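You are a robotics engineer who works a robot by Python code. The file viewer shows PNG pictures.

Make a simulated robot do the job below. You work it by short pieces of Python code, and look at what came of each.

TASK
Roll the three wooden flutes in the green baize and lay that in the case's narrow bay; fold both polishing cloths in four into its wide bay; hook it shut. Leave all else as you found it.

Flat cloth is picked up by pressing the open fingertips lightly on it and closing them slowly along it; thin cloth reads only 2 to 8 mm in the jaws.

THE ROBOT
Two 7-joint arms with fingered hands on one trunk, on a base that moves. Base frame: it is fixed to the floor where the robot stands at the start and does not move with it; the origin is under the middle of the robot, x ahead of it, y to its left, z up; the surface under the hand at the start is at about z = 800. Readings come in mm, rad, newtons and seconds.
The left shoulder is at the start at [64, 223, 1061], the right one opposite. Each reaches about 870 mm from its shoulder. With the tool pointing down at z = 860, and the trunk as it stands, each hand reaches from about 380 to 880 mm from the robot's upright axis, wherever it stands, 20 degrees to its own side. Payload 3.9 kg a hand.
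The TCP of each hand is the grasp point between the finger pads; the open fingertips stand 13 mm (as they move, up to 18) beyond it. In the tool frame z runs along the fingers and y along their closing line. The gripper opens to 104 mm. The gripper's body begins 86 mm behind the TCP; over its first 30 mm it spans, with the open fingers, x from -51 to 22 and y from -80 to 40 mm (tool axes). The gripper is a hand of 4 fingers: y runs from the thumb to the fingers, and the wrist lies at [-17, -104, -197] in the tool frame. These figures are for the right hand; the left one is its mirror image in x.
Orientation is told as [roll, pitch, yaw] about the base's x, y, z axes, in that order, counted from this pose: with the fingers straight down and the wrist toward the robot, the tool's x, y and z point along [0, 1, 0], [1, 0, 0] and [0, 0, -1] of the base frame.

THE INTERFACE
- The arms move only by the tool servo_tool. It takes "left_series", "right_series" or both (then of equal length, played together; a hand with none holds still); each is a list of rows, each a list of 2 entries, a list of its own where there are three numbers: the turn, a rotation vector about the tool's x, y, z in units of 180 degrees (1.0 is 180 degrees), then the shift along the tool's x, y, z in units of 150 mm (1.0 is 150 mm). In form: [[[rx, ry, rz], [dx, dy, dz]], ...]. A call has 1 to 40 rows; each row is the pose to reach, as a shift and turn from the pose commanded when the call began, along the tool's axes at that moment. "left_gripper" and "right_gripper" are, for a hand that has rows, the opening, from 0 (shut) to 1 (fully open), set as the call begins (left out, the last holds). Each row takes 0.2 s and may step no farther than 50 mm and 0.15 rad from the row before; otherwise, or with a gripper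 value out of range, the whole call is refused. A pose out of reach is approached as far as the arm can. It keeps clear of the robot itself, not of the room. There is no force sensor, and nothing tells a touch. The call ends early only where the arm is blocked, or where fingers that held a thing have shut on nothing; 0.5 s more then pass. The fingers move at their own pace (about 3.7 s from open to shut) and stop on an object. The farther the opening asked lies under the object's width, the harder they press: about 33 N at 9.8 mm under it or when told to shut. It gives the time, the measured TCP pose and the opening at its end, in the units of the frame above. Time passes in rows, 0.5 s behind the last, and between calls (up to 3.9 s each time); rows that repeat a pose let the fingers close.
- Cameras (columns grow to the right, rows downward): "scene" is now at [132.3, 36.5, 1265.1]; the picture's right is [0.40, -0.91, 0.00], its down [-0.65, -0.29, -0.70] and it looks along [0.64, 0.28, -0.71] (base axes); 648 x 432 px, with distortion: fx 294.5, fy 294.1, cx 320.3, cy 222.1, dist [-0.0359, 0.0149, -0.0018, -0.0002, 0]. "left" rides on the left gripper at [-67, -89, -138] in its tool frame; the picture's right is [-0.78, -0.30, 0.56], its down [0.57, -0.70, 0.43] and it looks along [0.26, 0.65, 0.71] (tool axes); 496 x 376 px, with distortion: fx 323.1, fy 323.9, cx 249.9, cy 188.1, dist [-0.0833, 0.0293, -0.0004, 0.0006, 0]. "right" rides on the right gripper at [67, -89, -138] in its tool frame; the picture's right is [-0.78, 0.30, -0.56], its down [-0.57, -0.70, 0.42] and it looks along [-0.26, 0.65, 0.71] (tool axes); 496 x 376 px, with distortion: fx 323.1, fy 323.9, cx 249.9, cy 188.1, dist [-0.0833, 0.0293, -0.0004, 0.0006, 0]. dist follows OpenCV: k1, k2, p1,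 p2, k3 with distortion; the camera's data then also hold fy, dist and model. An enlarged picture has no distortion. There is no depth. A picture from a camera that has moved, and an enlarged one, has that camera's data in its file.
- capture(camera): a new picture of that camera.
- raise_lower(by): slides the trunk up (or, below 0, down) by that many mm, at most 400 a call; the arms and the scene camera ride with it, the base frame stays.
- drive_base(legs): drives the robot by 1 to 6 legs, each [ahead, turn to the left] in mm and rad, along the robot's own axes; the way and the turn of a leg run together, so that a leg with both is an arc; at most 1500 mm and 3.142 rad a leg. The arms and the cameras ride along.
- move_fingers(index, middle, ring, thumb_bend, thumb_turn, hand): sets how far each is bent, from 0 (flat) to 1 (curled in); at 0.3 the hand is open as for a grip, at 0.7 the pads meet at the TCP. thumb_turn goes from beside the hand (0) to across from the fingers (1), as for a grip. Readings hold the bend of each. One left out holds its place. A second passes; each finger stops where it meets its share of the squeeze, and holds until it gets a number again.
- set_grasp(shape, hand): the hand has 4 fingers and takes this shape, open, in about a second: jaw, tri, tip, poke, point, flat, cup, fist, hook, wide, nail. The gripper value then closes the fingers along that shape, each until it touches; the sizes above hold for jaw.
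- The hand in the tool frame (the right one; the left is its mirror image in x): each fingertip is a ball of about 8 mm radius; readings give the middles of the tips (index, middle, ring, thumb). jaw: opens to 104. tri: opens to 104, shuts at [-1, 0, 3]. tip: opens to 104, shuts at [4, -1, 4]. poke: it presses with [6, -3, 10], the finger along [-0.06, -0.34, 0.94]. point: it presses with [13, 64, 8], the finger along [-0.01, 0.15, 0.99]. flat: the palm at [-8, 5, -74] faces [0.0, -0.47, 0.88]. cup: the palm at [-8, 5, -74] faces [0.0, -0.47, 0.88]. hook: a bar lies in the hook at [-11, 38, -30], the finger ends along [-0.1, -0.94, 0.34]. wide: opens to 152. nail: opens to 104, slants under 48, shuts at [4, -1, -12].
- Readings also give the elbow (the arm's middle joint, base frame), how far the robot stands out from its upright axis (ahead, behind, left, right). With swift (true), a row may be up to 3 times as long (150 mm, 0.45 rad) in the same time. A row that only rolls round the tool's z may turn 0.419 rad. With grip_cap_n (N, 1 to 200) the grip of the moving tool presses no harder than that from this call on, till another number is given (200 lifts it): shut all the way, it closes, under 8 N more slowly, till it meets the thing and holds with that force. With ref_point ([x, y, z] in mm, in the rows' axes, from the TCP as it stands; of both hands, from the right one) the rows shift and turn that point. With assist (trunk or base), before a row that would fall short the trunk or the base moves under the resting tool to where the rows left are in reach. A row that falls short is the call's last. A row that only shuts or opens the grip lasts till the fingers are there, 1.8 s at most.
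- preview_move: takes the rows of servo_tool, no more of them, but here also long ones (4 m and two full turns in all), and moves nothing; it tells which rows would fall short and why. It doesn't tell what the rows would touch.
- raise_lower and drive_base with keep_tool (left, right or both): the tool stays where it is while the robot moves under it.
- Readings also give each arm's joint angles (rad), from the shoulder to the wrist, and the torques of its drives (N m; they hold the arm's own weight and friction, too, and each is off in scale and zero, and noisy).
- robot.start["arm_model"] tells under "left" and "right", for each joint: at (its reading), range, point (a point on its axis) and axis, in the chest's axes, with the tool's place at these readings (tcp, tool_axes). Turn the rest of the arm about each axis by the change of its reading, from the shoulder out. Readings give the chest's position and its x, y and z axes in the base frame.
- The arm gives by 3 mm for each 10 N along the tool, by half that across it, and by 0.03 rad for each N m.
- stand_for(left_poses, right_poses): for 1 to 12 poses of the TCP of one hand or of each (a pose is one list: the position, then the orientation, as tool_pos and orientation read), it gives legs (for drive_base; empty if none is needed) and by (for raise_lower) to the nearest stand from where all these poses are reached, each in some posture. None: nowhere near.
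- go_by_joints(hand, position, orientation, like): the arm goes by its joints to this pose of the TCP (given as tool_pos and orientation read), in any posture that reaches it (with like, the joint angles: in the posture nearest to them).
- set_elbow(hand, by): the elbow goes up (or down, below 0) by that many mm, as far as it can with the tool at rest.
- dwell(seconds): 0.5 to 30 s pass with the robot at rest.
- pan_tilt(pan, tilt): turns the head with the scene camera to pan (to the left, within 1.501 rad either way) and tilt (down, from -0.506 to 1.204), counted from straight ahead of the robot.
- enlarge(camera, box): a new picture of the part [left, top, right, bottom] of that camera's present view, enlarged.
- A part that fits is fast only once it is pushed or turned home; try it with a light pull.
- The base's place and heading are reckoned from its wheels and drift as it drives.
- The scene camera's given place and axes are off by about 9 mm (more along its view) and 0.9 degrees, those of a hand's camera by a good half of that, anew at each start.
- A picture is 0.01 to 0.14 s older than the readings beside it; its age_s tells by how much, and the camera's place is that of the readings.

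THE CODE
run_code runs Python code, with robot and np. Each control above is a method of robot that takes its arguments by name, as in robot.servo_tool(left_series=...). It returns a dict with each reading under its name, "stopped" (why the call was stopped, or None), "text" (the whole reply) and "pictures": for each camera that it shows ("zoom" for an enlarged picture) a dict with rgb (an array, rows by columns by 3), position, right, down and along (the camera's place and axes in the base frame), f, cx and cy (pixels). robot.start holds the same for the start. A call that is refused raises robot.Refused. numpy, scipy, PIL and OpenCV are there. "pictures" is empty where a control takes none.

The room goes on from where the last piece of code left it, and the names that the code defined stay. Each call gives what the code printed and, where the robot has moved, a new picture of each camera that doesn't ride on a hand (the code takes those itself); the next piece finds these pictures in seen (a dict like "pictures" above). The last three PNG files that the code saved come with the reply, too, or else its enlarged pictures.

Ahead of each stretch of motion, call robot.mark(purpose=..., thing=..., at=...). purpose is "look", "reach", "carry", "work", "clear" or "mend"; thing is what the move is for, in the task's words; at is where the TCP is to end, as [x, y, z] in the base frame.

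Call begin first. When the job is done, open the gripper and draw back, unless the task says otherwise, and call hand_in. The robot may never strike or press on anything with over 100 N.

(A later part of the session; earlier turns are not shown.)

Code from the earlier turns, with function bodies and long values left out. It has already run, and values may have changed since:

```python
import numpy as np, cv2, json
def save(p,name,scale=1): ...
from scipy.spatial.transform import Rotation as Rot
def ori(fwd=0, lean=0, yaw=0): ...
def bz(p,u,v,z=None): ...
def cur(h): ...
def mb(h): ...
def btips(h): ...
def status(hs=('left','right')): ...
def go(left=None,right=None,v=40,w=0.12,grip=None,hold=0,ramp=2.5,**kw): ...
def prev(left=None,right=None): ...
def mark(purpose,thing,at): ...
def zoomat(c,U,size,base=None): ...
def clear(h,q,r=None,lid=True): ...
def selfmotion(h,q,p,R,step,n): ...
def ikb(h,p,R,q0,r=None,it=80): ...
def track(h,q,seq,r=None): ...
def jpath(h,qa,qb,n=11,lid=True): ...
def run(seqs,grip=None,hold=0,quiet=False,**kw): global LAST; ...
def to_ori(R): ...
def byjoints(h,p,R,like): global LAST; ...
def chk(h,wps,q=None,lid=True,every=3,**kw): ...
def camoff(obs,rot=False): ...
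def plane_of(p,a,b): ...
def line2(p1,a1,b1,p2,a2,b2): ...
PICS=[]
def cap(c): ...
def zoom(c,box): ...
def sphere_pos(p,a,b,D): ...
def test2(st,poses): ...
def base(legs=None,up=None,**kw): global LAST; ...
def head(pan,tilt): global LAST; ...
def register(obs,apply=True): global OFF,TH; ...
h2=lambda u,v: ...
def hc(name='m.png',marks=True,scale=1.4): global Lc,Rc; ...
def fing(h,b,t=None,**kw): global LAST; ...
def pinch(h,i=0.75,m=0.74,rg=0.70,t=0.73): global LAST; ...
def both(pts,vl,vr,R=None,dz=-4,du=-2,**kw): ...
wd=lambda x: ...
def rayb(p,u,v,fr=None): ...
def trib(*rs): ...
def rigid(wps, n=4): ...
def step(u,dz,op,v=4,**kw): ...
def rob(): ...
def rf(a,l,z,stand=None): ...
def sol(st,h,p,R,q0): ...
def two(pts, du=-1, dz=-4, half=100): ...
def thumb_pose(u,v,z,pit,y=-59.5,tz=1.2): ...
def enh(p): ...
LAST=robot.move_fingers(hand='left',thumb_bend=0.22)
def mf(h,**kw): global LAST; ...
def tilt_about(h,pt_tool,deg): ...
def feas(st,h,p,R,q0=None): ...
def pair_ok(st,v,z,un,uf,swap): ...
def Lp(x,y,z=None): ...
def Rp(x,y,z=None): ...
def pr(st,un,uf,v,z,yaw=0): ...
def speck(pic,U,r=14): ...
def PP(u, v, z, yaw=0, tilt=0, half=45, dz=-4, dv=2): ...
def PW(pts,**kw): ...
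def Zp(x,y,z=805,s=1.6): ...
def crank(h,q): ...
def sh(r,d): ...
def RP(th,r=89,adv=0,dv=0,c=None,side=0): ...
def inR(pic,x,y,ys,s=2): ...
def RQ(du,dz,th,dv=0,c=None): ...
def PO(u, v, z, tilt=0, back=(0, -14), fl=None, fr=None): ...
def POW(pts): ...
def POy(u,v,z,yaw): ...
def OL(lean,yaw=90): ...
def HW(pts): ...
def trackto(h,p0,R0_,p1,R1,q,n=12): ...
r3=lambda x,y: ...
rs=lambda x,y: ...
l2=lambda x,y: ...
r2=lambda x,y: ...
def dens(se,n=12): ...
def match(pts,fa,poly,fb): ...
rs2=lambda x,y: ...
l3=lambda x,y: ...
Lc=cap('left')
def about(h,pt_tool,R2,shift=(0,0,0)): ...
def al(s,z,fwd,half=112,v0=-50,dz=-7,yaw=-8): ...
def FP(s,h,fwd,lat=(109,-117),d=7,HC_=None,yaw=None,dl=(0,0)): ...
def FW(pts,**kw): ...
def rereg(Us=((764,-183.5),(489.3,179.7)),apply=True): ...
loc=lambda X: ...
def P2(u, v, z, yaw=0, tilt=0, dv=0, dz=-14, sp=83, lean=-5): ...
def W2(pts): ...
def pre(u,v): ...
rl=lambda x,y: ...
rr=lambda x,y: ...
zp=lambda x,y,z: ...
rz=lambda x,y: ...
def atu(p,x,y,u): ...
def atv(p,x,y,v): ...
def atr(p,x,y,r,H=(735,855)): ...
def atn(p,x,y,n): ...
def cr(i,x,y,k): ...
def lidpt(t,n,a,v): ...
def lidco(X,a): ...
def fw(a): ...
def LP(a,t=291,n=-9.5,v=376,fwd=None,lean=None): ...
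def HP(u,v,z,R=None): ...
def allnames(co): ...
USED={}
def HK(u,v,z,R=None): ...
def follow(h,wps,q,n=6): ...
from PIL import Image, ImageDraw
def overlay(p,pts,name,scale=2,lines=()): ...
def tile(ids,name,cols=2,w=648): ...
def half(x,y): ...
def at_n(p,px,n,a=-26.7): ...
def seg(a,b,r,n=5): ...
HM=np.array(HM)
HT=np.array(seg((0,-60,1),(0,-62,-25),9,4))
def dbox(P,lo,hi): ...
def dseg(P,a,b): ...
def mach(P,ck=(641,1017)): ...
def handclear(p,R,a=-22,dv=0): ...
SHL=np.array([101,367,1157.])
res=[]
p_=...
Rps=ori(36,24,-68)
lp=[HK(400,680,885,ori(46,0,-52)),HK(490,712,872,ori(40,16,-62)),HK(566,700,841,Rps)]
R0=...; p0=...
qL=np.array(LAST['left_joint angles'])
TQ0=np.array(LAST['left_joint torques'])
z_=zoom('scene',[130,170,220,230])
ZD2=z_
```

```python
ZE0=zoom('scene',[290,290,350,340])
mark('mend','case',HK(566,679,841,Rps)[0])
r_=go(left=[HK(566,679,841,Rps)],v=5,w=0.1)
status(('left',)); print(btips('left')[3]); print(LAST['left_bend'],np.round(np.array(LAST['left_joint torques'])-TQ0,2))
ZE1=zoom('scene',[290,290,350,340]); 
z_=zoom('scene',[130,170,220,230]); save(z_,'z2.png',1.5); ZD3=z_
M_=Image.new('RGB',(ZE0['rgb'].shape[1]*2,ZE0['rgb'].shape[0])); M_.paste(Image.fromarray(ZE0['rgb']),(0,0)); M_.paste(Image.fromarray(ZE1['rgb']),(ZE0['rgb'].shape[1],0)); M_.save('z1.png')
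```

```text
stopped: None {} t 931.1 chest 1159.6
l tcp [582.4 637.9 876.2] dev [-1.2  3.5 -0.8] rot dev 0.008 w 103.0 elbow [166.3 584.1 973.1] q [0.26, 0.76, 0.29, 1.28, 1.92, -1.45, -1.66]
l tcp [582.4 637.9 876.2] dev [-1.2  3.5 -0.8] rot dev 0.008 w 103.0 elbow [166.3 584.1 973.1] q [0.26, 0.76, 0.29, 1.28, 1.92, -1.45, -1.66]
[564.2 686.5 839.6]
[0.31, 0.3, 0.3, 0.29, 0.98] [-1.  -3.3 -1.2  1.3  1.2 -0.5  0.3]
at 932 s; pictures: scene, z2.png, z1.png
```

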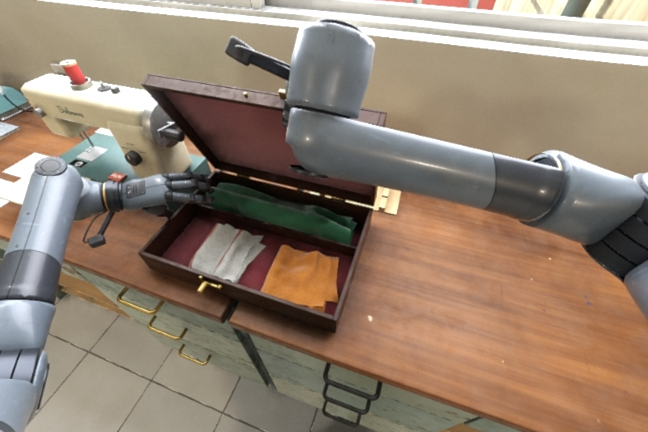

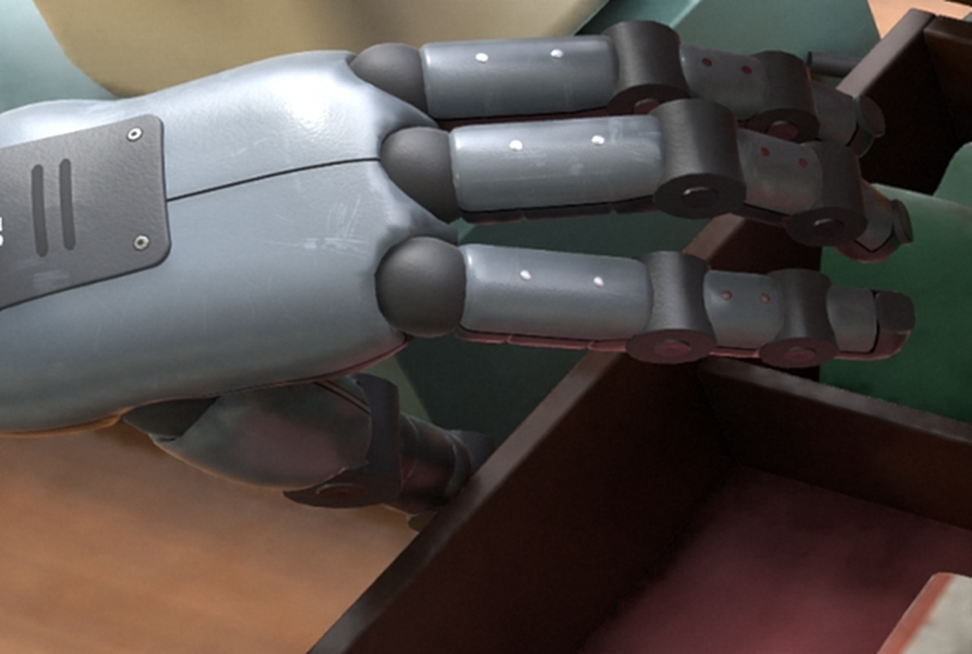

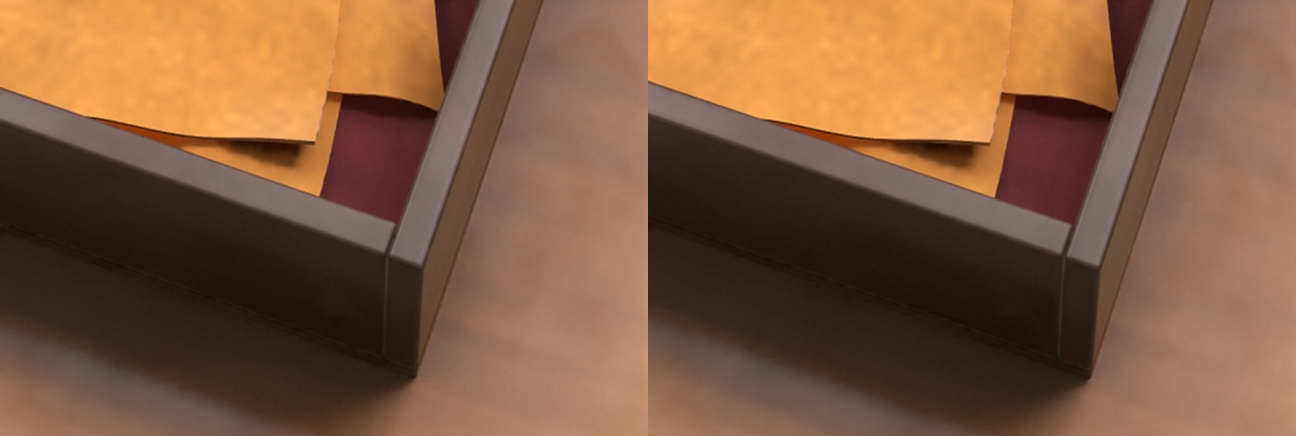

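```python
F0=bz(ZE0,421,268,854); F1=bz(ZE1,451,269,854); print(np.round(F0,1),np.round(F1,1),np.round(F1-F0,1))
b0=bz(ZD2,(893+.5)/1.5-.5,(4+.5)/1.5-.5,854); b1=bz(ZD3,(910+.5)/1.5-.5,(9+.5)/1.5-.5,854); print(np.round(b0,1),np.round(b1,1))
sh=-(F1-F0)[1]; more=37-sh; print(sh,more)
assert 3<sh<12
mark('mend','case',HK(566,679-more,841,Rps)[0])
r_=go(left=[HK(566,679-more,841,Rps)],right=[LP(-22,t=287,v=376-36)],v=6,w=0.1)
status(); print(btips('left')[3]); print(LAST['left_bend'],np.round(np.array(LAST['left_joint torques'])-TQ0,2))
ZE2=zoom('scene',[310,295,370,345]); save(ZE2,'z1.png',1.5)
ZD4=zoom('scene',[130,170,250,275]); save(ZD4,'z2.png',1.5)
ZD5=zoom('scene',[125,70,245,150]); save(ZD5,'z3.png',2)
```

```text
[435.1 242.6 854. ] [436.8 237.7 854. ] [ 1.7 -4.8  0. ]
[731.2 680.  854. ] [730.3 675.1 854. ]
4.834902310993755 32.165097689006245
stopped: None {} t 933.9 chest 1159.6
l tcp [582.9 605.5 875.6] dev [-0.7  3.3 -1.4] rot dev 0.008 w 94.5 elbow [151.1 574.9 959. ] q [0.19, 0.73, 0.28, 1.43, 1.9, -1.38, -1.6]
r tcp [ 651.9  349.7 1120.6] dev [-0.5  2.4  0.2] rot dev 0.008 w 38.5 elbow [ 501.   -89.9 1136. ] q [1.3, 0.63, -1.06, 1.97, 0.47, -1.44, 1.82]
l tcp [582.9 605.5 875.6] dev [-0.7  3.3 -1.4] rot dev 0.008 w 94.5 elbow [151.1 574.9 959. ] q [0.19, 0.73, 0.28, 1.43, 1.9, -1.38, -1.6]
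r tcp [ 651.9  349.7 1120.6] dev [-0.5  2.4  0.2] rot dev 0.008 w 38.5 elbow [ 501.   -89.9 1136. ] q [1.3, 0.63, -1.06, 1.97, 0.47, -1.44, 1.82]
[565.1 649.6 840.5]
[0.31, 0.3, 0.3, 0.37, 0.98] [-0.3 -3.5 -0.1  1.4  1.5 -0.3  0.2]
at 936 s; pictures: scene, z1.png, z2.png, z3.png
```

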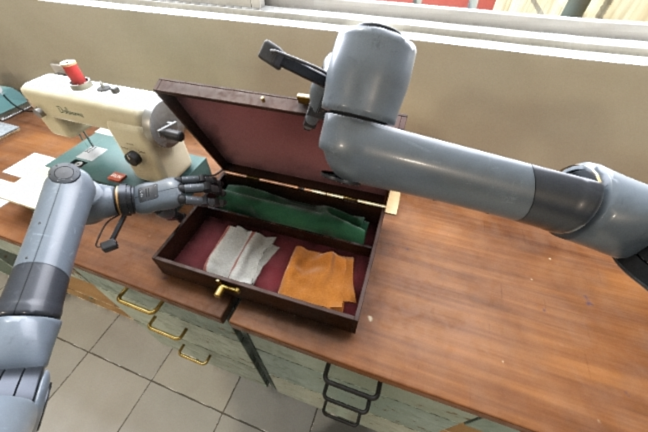

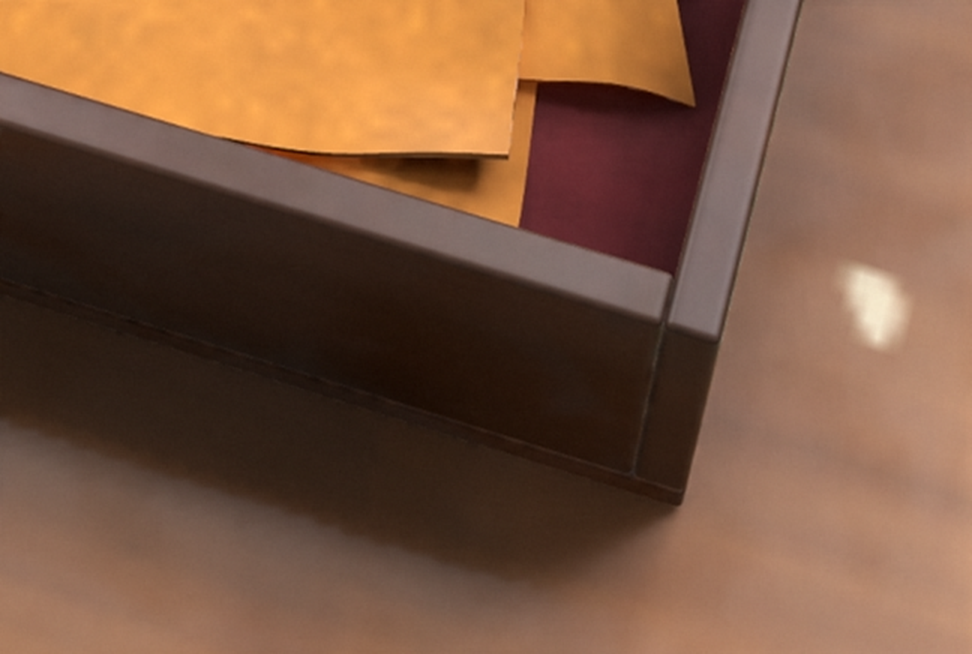

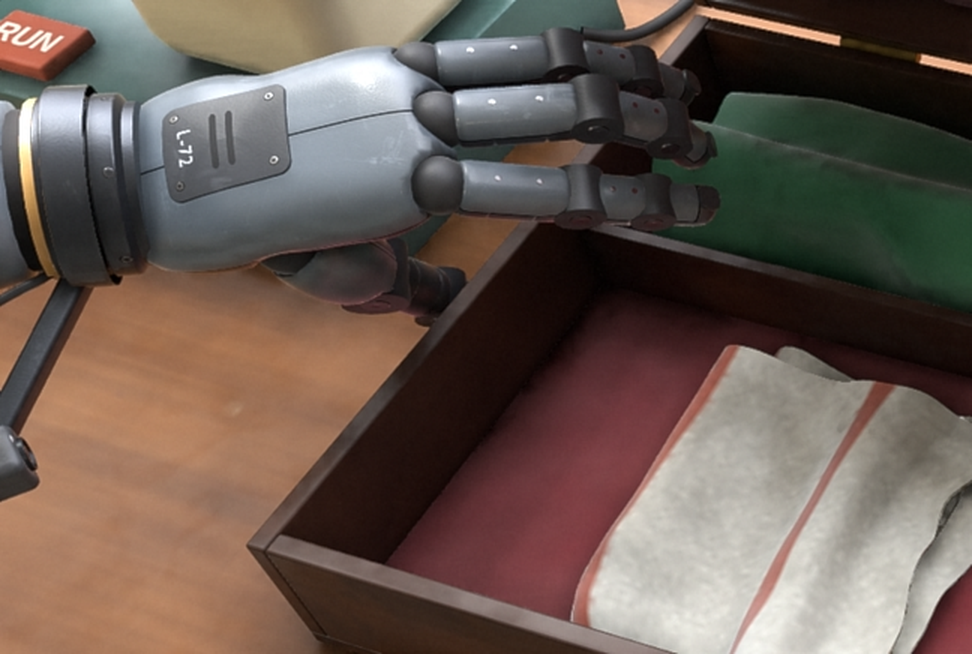

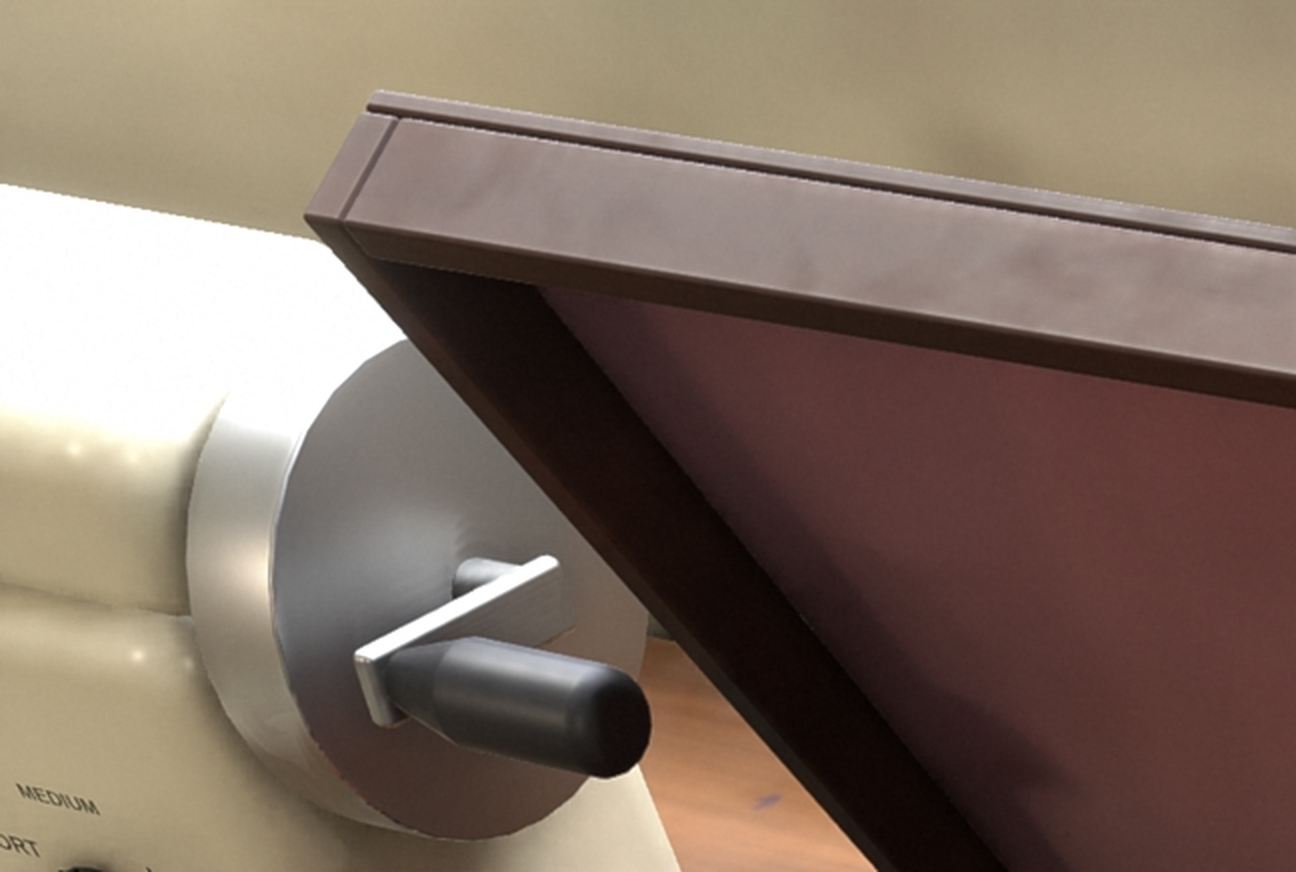

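```python
sc=lambda x,y,k:((x+.5)/k-.5,(y+.5)/k-.5)
FR=bz(ZE2,*sc(719,341,1.5),854); FL=bz(ZD4,*sc(247,545,1.5),854); BL=bz(ZD4,*sc(696,17,1.5),854)
print('FR',np.round(FR,1),'was',np.round(F0,1)); print('FL',np.round(FL,1)); print('BL',np.round(BL,1),'was',np.round(b0,1))
print('front dir',np.degrees(np.arctan2(*(FL-FR)[:2])),'side dir',np.degrees(np.arctan2(*(BL-FL)[[1,0]])), np.linalg.norm(FL-FR), np.linalg.norm(BL-FL))
# earlier FL from picture 1018
print('FL before',np.round(bz(PICS[1022],137.3,251.7,854),1))
vl=np.interp(640,[FL[0],BL[0]],[FL[1],BL[1]]); print('left side at u 640',vl)
X=atv(ZD5,*half(304,217),vl); print('lid corner',np.round(X,1),np.degrees(np.arctan2(X[0]-735,X[2]-855)), np.hypot(X[0]-735,X[2]-855))
# crank tip by triangulation with an older right-hand picture (axis v is the same at any crank angle)
print(np.round(trib([rayb(PICS[193],*half(787,475)),rayb(PICS[686],*sc(1212,254,2.5))])[0] if isinstance(trib([rayb(PICS[193],*half(787,475)),rayb(PICS[686],*sc(1212,254,2.5))]),tuple) else trib([rayb(PICS[193],*half(787,475)),rayb(PICS[686],*sc(1212,254,2.5))]),1))
print(rayb(PICS[193],*half(787,475)),rayb(PICS[686],*sc(1212,254,2.5)),rayb(PICS[1018],100+(698+.5)/8-.5,70+(338+.5)/8-.5))
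```

```text
FR [450.3 198.4 854. ] was [435.1 242.6 854. ]
FL [437.7 638.5 854. ]
BL [729.5 646.3 854. ] was [731.2 680.  854. ]
front dir -1.6465127570716929 side dir 1.5279376728487994 440.30675860160517 291.90114701879753
FL before [438.4 674.1 854. ]
left side at u 640 643.8946305063927
lid corner [ 618.4  643.9 1127.4] -23.17320020266593 296.3061254851139
Traceback (most recent call last):
  File "code441", line 10, in <module>
    print(np.round(trib([rayb(PICS[193],*half(787,475)),rayb(PICS[686],*sc(1212,254,2.5))])[0] if isinstance(trib([rayb(PICS[193],*half(787,475)),rayb(PICS[686],*sc(1212,254,2.5))]),tuple) else trib([rayb(PICS[193],*half(787,475)),rayb(PICS[686],*sc(1212,254,2.5))]),1))
                                                                                                             ~~~~^^^^^^^^^^^^^^^^^^^^^^^^^^^^^^^^^^^^^^^^^^^^^^^^^^^^^^^^^^^^^^^^^^^^
  File "code111", line 11, in trib
    for o,d in rs: M=np.eye(3)-np.outer(d,d);A+=M;b+=M@o
                     ~~~~~~~~~^~~~~~~~~~~~~~
ValueError: operands could not be broadcast together with shapes (3,3) (6,6)
at 936 s; pictures: none, as the robot has not moved
```

```python
for nm in ['seg','sc','half','dbox','dseg','mach','follow','tile','overlay','HM','HT','res','FR','FL','BL','F0','F1','sh','more','vl','X','A_','B2','uf','zt','P8','lp','idx','out','o','d','q','e','mg','c1','c2','up','at_n','SHL','b0','b1','p0','R0','p1','R1','rv','nm']:
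    if nm in USED: print(nm,USED[nm])
ra=rayb(PICS[193],*half(787,475)); rb=rayb(PICS[686],*sc(1212,254,2.5)); rc=rayb(PICS[1018],100+(698+.5)/8-.5,70+(338+.5)/8-.5)
print(ra,rb,rc)
```

```text
(array([ 193.2,  104.8, 1362.6]), array([ 0.6,  0.7, -0.4])) (array([ 425.1,  255.8, 1114.5]), array([ 0.5,  0.8, -0.1])) (array([ 229.8,  189. , 1358.5]), array([ 0.6,  0.6, -0.4]))
at 936 s; pictures: none, as the robot has not moved
```

```python
print(trib(ra,rb)); print(trib(rb,rc)); print(trib(ra,rc))
for vt in (646,650,654):
    T0=atv(PICS[1018],100+(698+.5)/8-.5,70+(338+.5)/8-.5,vt); T1=atv(ZD5,*half(612,725),vt); T2=atv(PICS[193],*half(787,475),vt)
    ax=atv(ZD5,*half(540,603),vt+58)
    print(vt,'first',np.round(T0,1),np.round(T2,1),'now',np.round(T1,1),'axis',np.round(ax,1),'ang',[round(np.degrees(np.arctan2(T[0]-ax[0],T[2]-ax[2])),1) for T in (T0,T2,T1)],'rad',[round(np.hypot(T[0]-ax[0],T[2]-ax[2]),1) for T in (T0,T2,T1)])
```

```text
(array([ 667.9,  609.5, 1062.2]), [11.3, 11.3])
(array([ 684. ,  650.5, 1050.4]), [0.5, 0.5])
(array([ 750.2,  699.5, 1015. ]), [12.6, 12.6])
646 first [ 680.2  646.  1053.5] [ 715.8  646.  1044.2] now [ 640.   646.  1018.1] axis [ 686.6  704.  1007.6] ang [np.float64(-7.9), np.float64(38.6), np.float64(-77.3)] rad [np.float64(46.3), np.float64(46.8), np.float64(47.8)]
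650 first [ 684.2  650.  1050.8] [ 719.6  650.  1041.9] now [ 643.6  650.  1015.1] axis [ 690.2  708.  1004.9] ang [np.float64(-7.4), np.float64(38.5), np.float64(-77.7)] rad [np.float64(46.3), np.float64(47.3), np.float64(47.7)]
654 first [ 688.1  654.  1048.1] [ 723.5  654.  1039.5] now [ 647.2  654.  1012.1] axis [ 693.7  712.  1002.2] ang [np.float64(-7.0), np.float64(38.6), np.float64(-78.0)] rad [np.float64(46.2), np.float64(47.7), np.float64(47.5)]
at 936 s; pictures: none, as the robot has not moved
```

```python
CO=np.array([583.2,461.3,0]); CN=np.array([589.9,422.4,0]); CA=np.radians(1.6)
def RZc(): return Rot.from_rotvec([0,0,CA]).as_matrix()
def CX(X): return RZc()@(np.array(X,float)-CO)+CN
def CXi(X): return RZc().T@(np.array(X,float)-CN)+CO
def LQ(a,**k):
    p_,R_=LP(a,**k); return CX(p_),RZc()@R_
print([np.round(lidco(CXi(X),-23.2),1) for X in btips('right')])
print(np.round(cur('right')[0],1),np.round(LQ(-24,t=287)[0],1))
mark('work','lid of the case',LQ(-34,t=288)[0])
r_=go(right=[LQ(-28,t=287),LQ(-34,t=288)],v=9,w=0.1)
status(('right',)); print(LAST['right_bend'],[np.round(lidco(CXi(X),-34),1) for X in btips('right')])
ZD6=zoom('scene',[115,75,235,155]); save(ZD6,'z3.png',2)
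hc()
```

```text
[array([277.5,  49.1, 395.7]), array([270. ,  47.1, 378. ]), array([263. ,  45.7, 357.8]), array([280.3,  -8.8, 389.5])]
[ 652.4  347.3 1120.4] [ 652.1  346.2 1116.6]
stopped: None {} t 939.1 chest 1158.7
r tcp [ 607.3  346.9 1093. ] dev [-1.1  2.  -0.6] rot dev 0.004 w 38.8 elbow [ 497.4  -99.3 1119. ] q [1.25, 0.64, -1.15, 2.12, 0.32, -1.48, 1.9]
r tcp [ 607.3  346.9 1093. ] dev [-1.1  2.  -0.6] rot dev 0.004 w 38.8 elbow [ 497.4  -99.3 1119. ] q [1.25, 0.64, -1.15, 2.12, 0.32, -1.48, 1.9]
[0.55, 0.54, 0.55, 0.57, 1.0] [array([267.3,  47.9, 394.9]), array([259.7,  45.4, 377.2]), array([252.7,  43.5, 357.1]), array([276.8,  -9.1, 387.3])]
at 941 s; pictures: scene, z3.png, m.png
```

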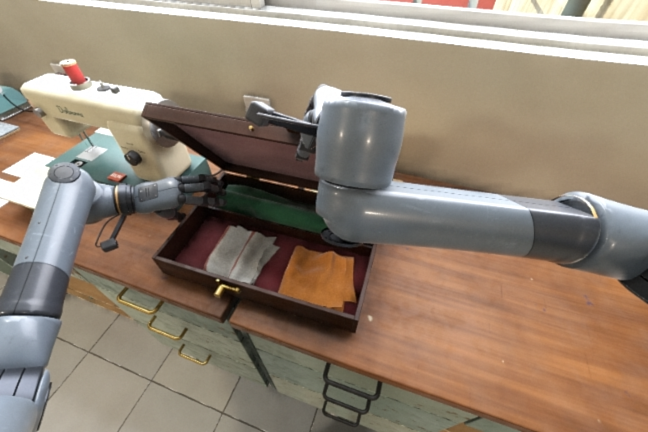

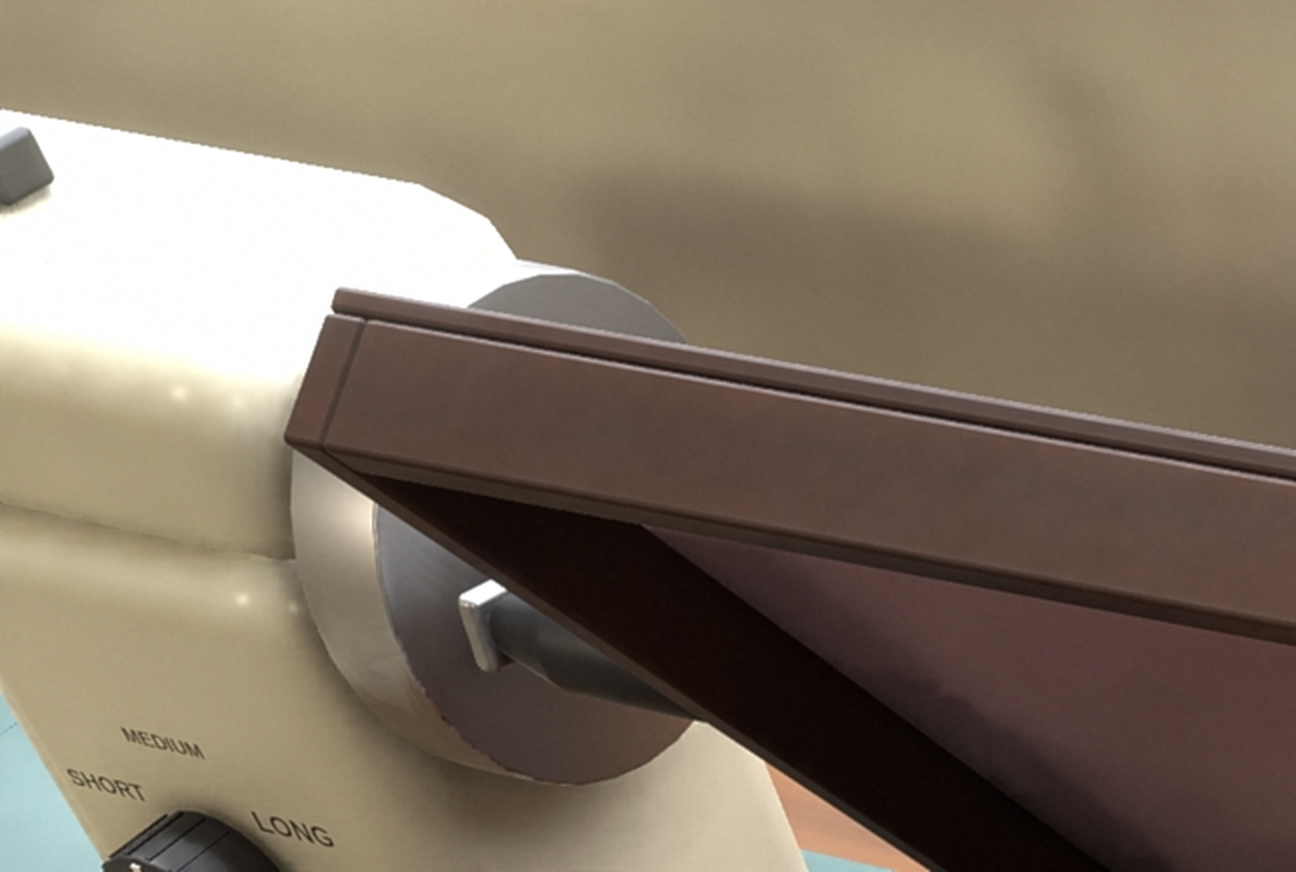

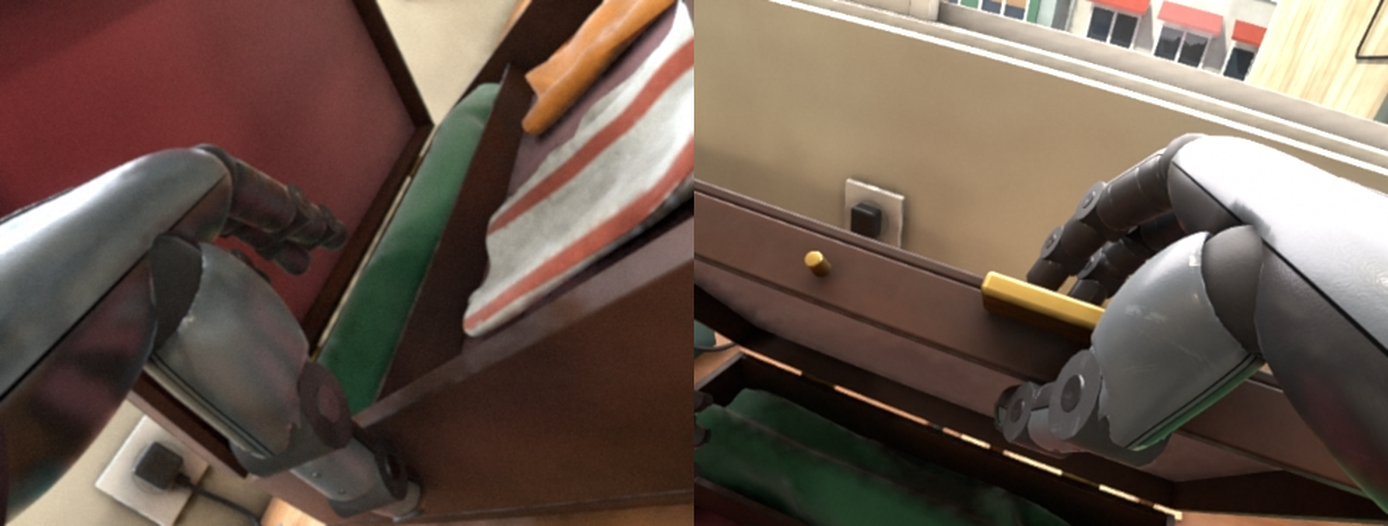

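```python
Rck=ori(60,0,-20)
lpath=[HK(535,700,868,ori(40,18,-58)),HK(505,745,905,ori(48,10,-42)),HK(520,735,945,ori(56,3,-28)),HK(545,715,965,Rck)]
aa=[-38,-48,-65,-80]
rpath=[LQ(a_,t=t_) for a_,t_ in zip(aa,(288,289,290,291))]
p0,R0=cur('left'); a0=-34
for (p1,R1),a1 in zip(lpath,aa):
    rv=Rot.from_matrix(R0.T@R1).as_rotvec()
    for s_ in (0.33,0.67,1):
        c_=handclear(p0+(p1-p0)*s_+[4,2,-6],R0@Rot.from_rotvec(rv*s_).as_matrix(),a=a0+(a1-a0)*s_,dv=-35); print({k:round(v) for k,v in c_.items() if v<50})
    p0,R0,a0=p1,R1,a1
qL=np.array(LAST['left_joint angles']); qR=np.array(LAST['right_joint angles'])
for q,e,mg in follow('left',lpath,qL): print(np.round(q,2).tolist(),round(e,1),round(mg,2),crank('left',q)[:2])
for q,e,mg in follow('right',rpath+[LQ(-90,t=305,n=10)],qR): print(np.round(q,2).tolist(),round(e,1),round(mg,2),clear('right',q,None,False))
prev(left=lpath+[lpath[-1]],right=rpath+[LQ(-90,t=305,n=10)])
```

```text
{'mbase': 49, 'lid': 35, 'bench': 38, 'case': 24}
{'mbase': 42, 'crank': 50, 'lid': 31, 'bench': 47, 'case': 44}
{'mbase': 39, 'crank': 42, 'lid': 28}
{'mbase': 45, 'wheel': 38, 'crank': 38, 'lid': 29}
{'pillar': 47, 'marm': 46, 'wheel': 31, 'crank': 39, 'lid': 30}
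{'pillar': 40, 'marm': 39, 'wheel': 35, 'crank': 40, 'lid': 34}
{'pillar': 35, 'marm': 35, 'wheel': 29, 'crank': 33, 'lid': 33}
{'pillar': 31, 'marm': 30, 'wheel': 26, 'crank': 32, 'lid': 46}
{'pillar': 27, 'marm': 27, 'wheel': 26, 'crank': 36}
{'pillar': 21, 'marm': 21, 'wheel': 23, 'crank': 33}
{'pillar': 15, 'marm': 15, 'wheel': 21, 'crank': 33}
{'pillar': 10, 'marm': 9, 'wheel': 20, 'crank': 34}
[0.19, 0.73, 0.45, 1.38, 1.9, -1.46, -1.47] 0.0 0.55 (203, 143)
[0.18, 0.72, 0.66, 1.36, 1.9, -1.46, -1.3] 0.0 0.55 (252, 188)
[0.2, 0.59, 0.77, 1.51, 1.82, -1.34, -1.11] 0.0 0.66 (247, 189)
[0.21, 0.48, 0.77, 1.64, 1.72, -1.22, -1.02] 0.0 0.79 (226, 175)
[0.82, 0.25, -0.88, 2.08, -0.08, -1.59, 1.45] 0.0 0.41 {'case': 204, 'bench': 138, 'wall': 435}
[0.55, 0.08, -0.93, 2.1, -0.42, -1.52, 1.29] 0.0 0.41 {'case': 170, 'bench': 79, 'wall': 477}
[0.22, 0.08, -1.09, 2.08, -0.78, -1.29, 1.33] 0.0 0.43 {'case': 153, 'bench': 92, 'wall': 531}
[0.04, 0.16, -1.15, 1.96, -1.04, -1.08, 1.54] 0.0 0.55 {'case': 97, 'bench': 113, 'wall': 557}
[-0.02, 0.19, -1.18, 1.89, -1.2, -1.02, 1.67] 0.0 0.59 {'case': 84, 'bench': 94, 'wall': 577}
every row is in reach
left fingertips at the last pose, as now bent (base frame): [[315.0, 850.0, 1065.0], [317.0, 873.0, 1066.0], [314.0, 897.0, 1069.0], [255.0, 861.0, 965.0]]
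right fingertips at the last pose, as now bent (base frame): [[329.0, 501.0, 897.0], [341.0, 487.0, 890.0], [352.0, 470.0, 885.0], [292.0, 478.0, 859.0]]
at 944 s; pictures: scene
```

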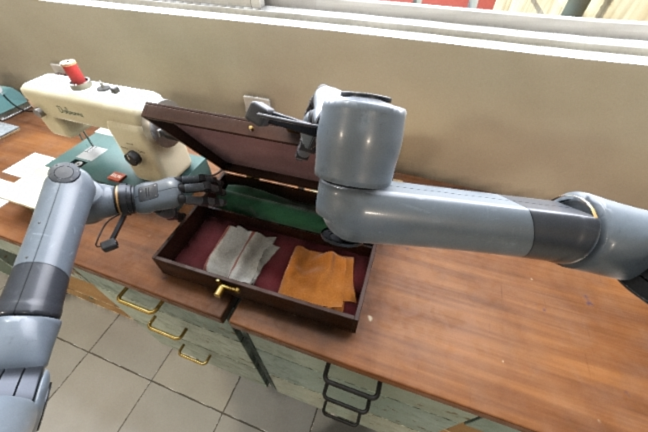

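```python
lpath=[HK(528,702,868,ori(40,18,-58)),HK(488,745,900,ori(48,10,-42)),HK(492,738,935,ori(56,3,-28)),HK(505,720,960,Rck)]
p0,R0=cur('left'); a0=-34; mn=[]
for (p1,R1),a1 in zip(lpath,aa):
    rv=Rot.from_matrix(R0.T@R1).as_rotvec()
    for s_ in (0.33,0.67,1):
        c_=handclear(p0+(p1-p0)*s_+[4,2,-6],R0@Rot.from_rotvec(rv*s_).as_matrix(),a=a0+(a1-a0)*s_,dv=-35); mn.append(round(min(c_.values())))
    p0,R0,a0=p1,R1,a1
print(mn); assert min(mn)>20
mark('work','lid of the case',rpath[-1][0])
mf('right',index=0.2,middle=0.2,ring=0.2)
print(LAST['right_bend'])
assert LAST['right_bend'][3]>0.5
r_=go(left=lpath,right=rpath,v=18,w=0.08)
status(); print(LAST['right_bend'],[np.round(lidco(CXi(X),-80),1) for X in btips('right')])
hc()
p_=cap('scene'); save(p_,'s.png',2)
```

```text
[24, 34, 34, 37, 41, 42, 34, 40, 51, 51, 50, 48]
None 86.9 [[14.2, 72.2, -3.9], [-10.7, 76.9, 0.0], [-35.7, 72.7, -5.2], [-0.3, -28.6, 3.4]] [0.2, 0.2, 0.2, 0.49, 1.0] [-1.2  1.2 -0.2]
[0.2, 0.2, 0.2, 0.49, 1.0]
Traceback (most recent call last):
  File "code446", line 12, in <module>
    assert LAST['right_bend'][3]>0.5
           ^^^^^^^^^^^^^^^^^^^^^^^^^
AssertionError
at 947 s; pictures: scene
```

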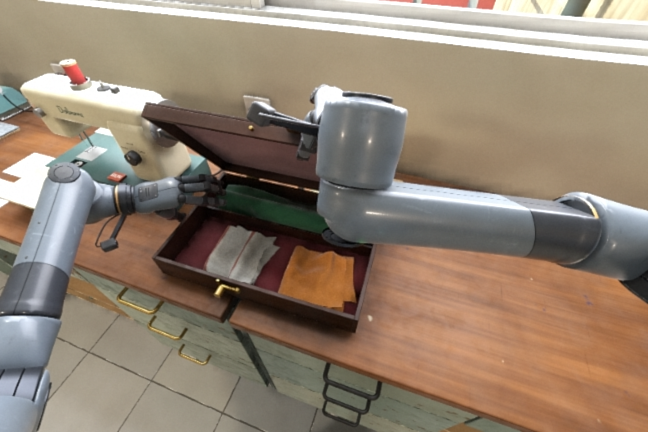

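```python
r_=go(left=lpath[:3],right=rpath[:3],v=18,w=0.08)
status(); print(LAST['right_bend'],LAST['right_fingertips'],[np.round(lidco(CXi(X),-65),1) for X in btips('right')])
hc()
p_=cap('scene'); save(p_,'s.png',2)
```

```text
stopped: None {} t 951.9 chest 1159.9
l tcp [520.1 723.4 984.2] dev [-0.7  0.8 -1.1] rot dev 0.006 w 96.3 elbow [ 89.5 578.2 962. ] q [-0.0, 0.75, 0.66, 1.51, 2.1, -1.21, -1.21]
r tcp [508.2 342.6 979.8] dev [-0.9  0.4 -0.1] rot dev 0.004 w 87.2 elbow [ 480.   -83.4 1058.9] q [1.11, 0.52, -1.57, 2.2, -0.23, -1.67, 2.14]
l tcp [520.1 723.4 984.2] dev [-0.7  0.8 -1.1] rot dev 0.006 w 96.3 elbow [ 89.5 578.2 962. ] q [-0.0, 0.75, 0.66, 1.51, 2.1, -1.21, -1.21]
r tcp [508.2 342.6 979.8] dev [-0.9  0.4 -0.1] rot dev 0.004 w 87.2 elbow [ 480.   -83.4 1058.9] q [1.11, 0.52, -1.57, 2.2, -0.23, -1.67, 2.14]
[0.2, 0.2, 0.2, 0.49, 1.0] [[14.2, 72.2, -3.9], [-10.7, 76.9, 0.0], [-35.7, 72.7, -5.2], [-0.3, -28.6, 3.4]] [array([235. ,  79.3, 394.5]), array([219.9,  74.9, 374.3]), array([216.3,  67.5, 349.7]), array([279.5, -12.1, 385.1])]
at 954 s; pictures: scene, m.png, s.png
```

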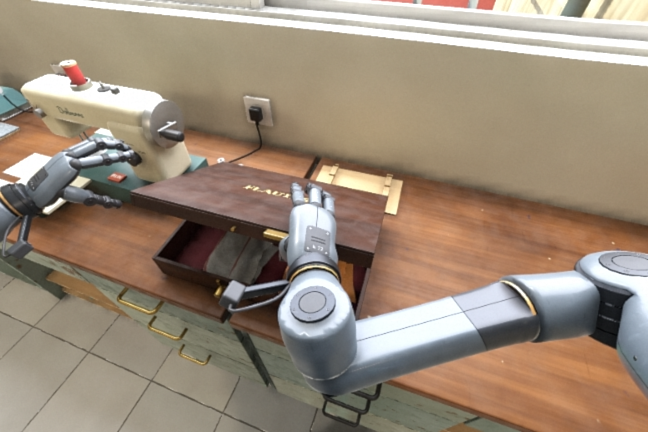

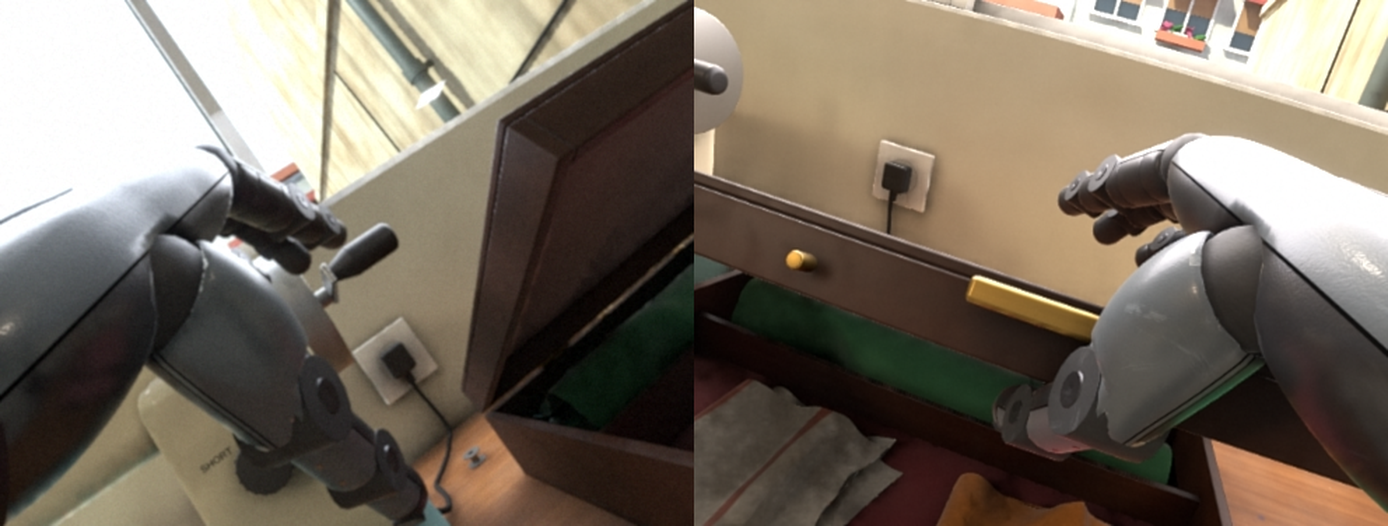

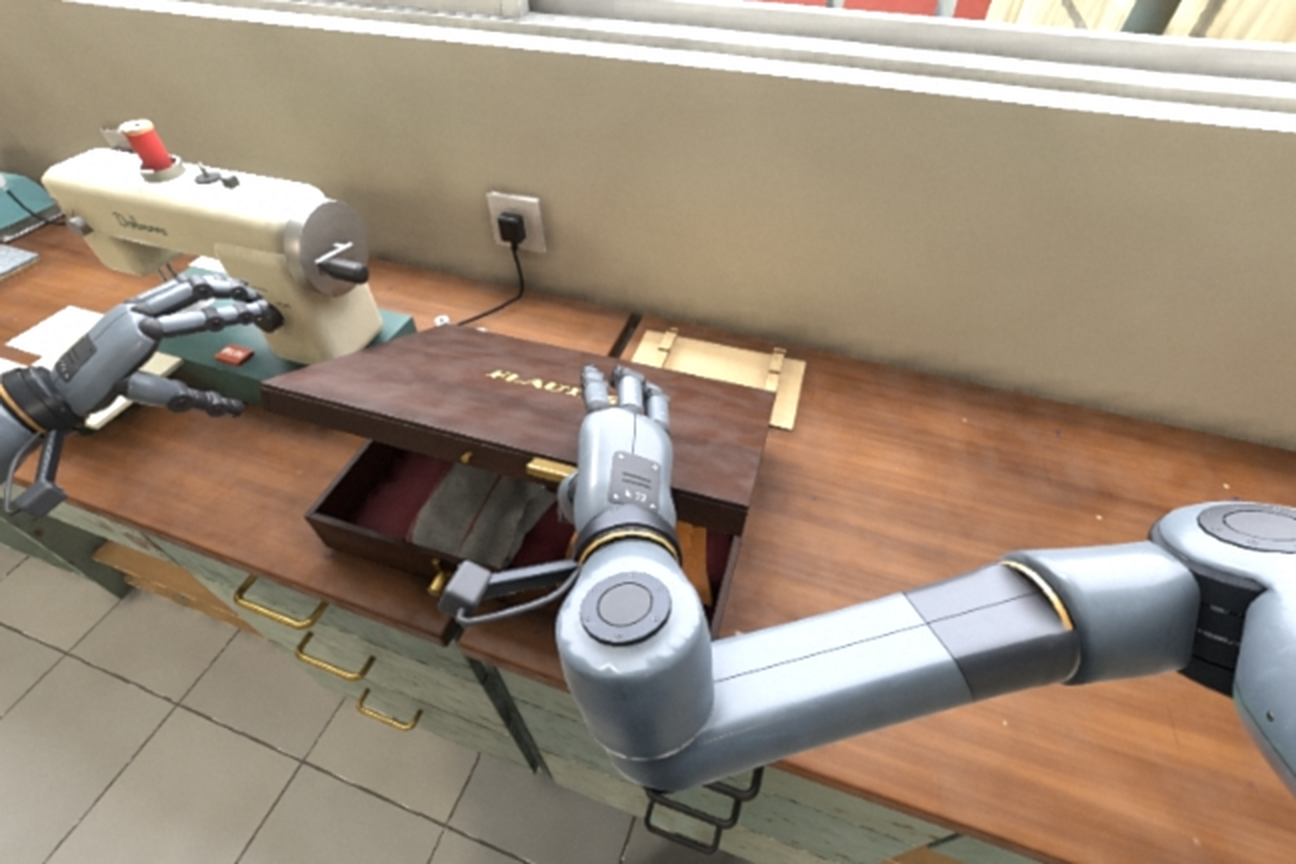

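```python
LC1=Lc
TB=np.array([-0.3,-28.6,3.4])
def EX(u,z,fwd=38,v=385):
    R_=RZc()@ori(fwd,28,0); return (CX((u,v,z))-R_@TB,R_)
print(np.abs(EX(0,0,fw(-80))[1]-LQ(-80)[1]).max(), np.round(CXi(LQ(-80)[0]+LQ(-80)[1]@TB),1))
ex=[LQ(-74,t=291),LQ(-80,t=291),EX(447,877,37)]
mark('work','lid of the case',ex[-1][0])
r_=go(right=ex,v=13,w=0.08)
status(('right',)); print(LAST['right_bend'],[np.round(CXi(X),1) for X in btips('right')])
Rc=cap('right')
def LX(t,n,a,v): return CX(lidpt(t,n,a,v))
a_=-84.5
overlay(Rc,[LX(305,12,a_,467),LX(310.5,19,a_,410),LX(296,19,a_,410),CX((428.5,480,838))]+list(btips('right')),'o.png',2.4,
        lines=[(LX(296,0,a_,300),LX(296,0,a_,560)),(LX(296,28,a_,300),LX(296,28,a_,560)),(CX((437,300,854)),CX((437,560,854)))])
```

```text
0.0 [456.5 384.7 890.1]
stopped: None {} t 956.7 chest 1159.4
r tcp [476.6 341.6 896.7] dev [-0.3  0.  -0. ] rot dev 0.007 w 87.6 elbow [ 463.3  -67.7 1022. ] q [1.03, 0.42, -1.8, 2.04, -0.48, -1.71, 2.28]
r tcp [476.6 341.6 896.7] dev [-0.3  0.  -0. ] rot dev 0.007 w 87.6 elbow [ 463.3  -67.7 1022. ] q [1.03, 0.42, -1.8, 2.04, -0.48, -1.71, 2.28]
[0.2, 0.2, 0.2, 0.48, 1.0] [array([519.5, 394.5, 948. ]), array([532.2, 374.2, 938.8]), array([533.1, 349.7, 930.6]), array([446.6, 385. , 877.1])]
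at 958 s; pictures: scene, o.png
```

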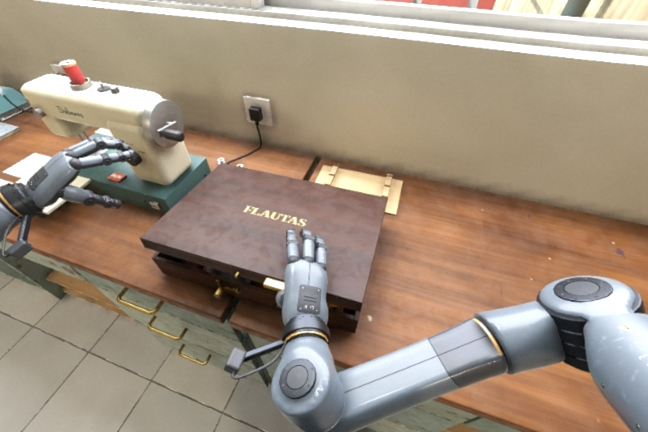

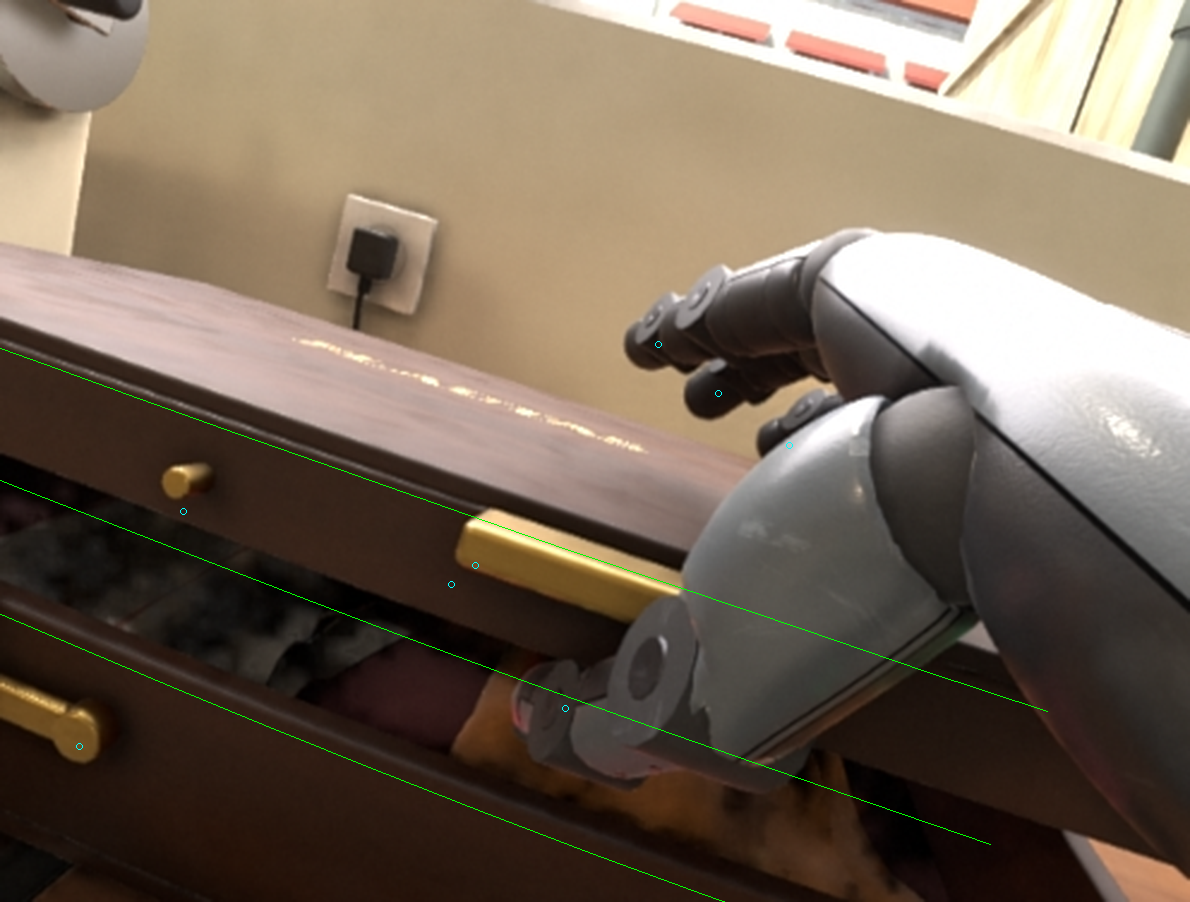

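```python
ex=[EX(434,871),EX(420,865),EX(406,861),EX(392,861)]
mark('work','lid of the case',ex[-1][0])
r_=go(right=ex,v=6,w=0.08)
status(('right',)); print(LAST['right_bend'],[np.round(CXi(X),1) for X in btips('right')])
Rc=cap('right'); a_=-90
overlay(Rc,[LX(305,12,a_,467),LX(310.5,19,a_,410),CX((428.5,480,838))],'o.png',2.4)
ZH0=zoomat('scene',CX((432,480,852)),130); save(ZH0,'z1.png',2)
```

```text
stopped: None {} t 960.9 chest 1159.4
r tcp [421.  340.3 880.7] dev [-0.5  0.3 -0.4] rot dev 0.005 w 86.2 elbow [444.  -45.6 993.9] q [0.96, 0.31, -1.89, 2.02, -0.56, -1.84, 2.27]
r tcp [421.  340.3 880.7] dev [-0.5  0.3 -0.4] rot dev 0.005 w 86.2 elbow [444.  -45.6 993.9] q [0.96, 0.31, -1.89, 2.02, -0.56, -1.84, 2.27]
[0.2, 0.2, 0.2, 0.49, 1.0] [array([463. , 394.5, 932.9]), array([475.9, 374.3, 923.8]), array([476.9, 349.8, 915.6]), array([392.1, 385. , 861.6])]
at 963 s; pictures: scene, o.png, z1.png
```

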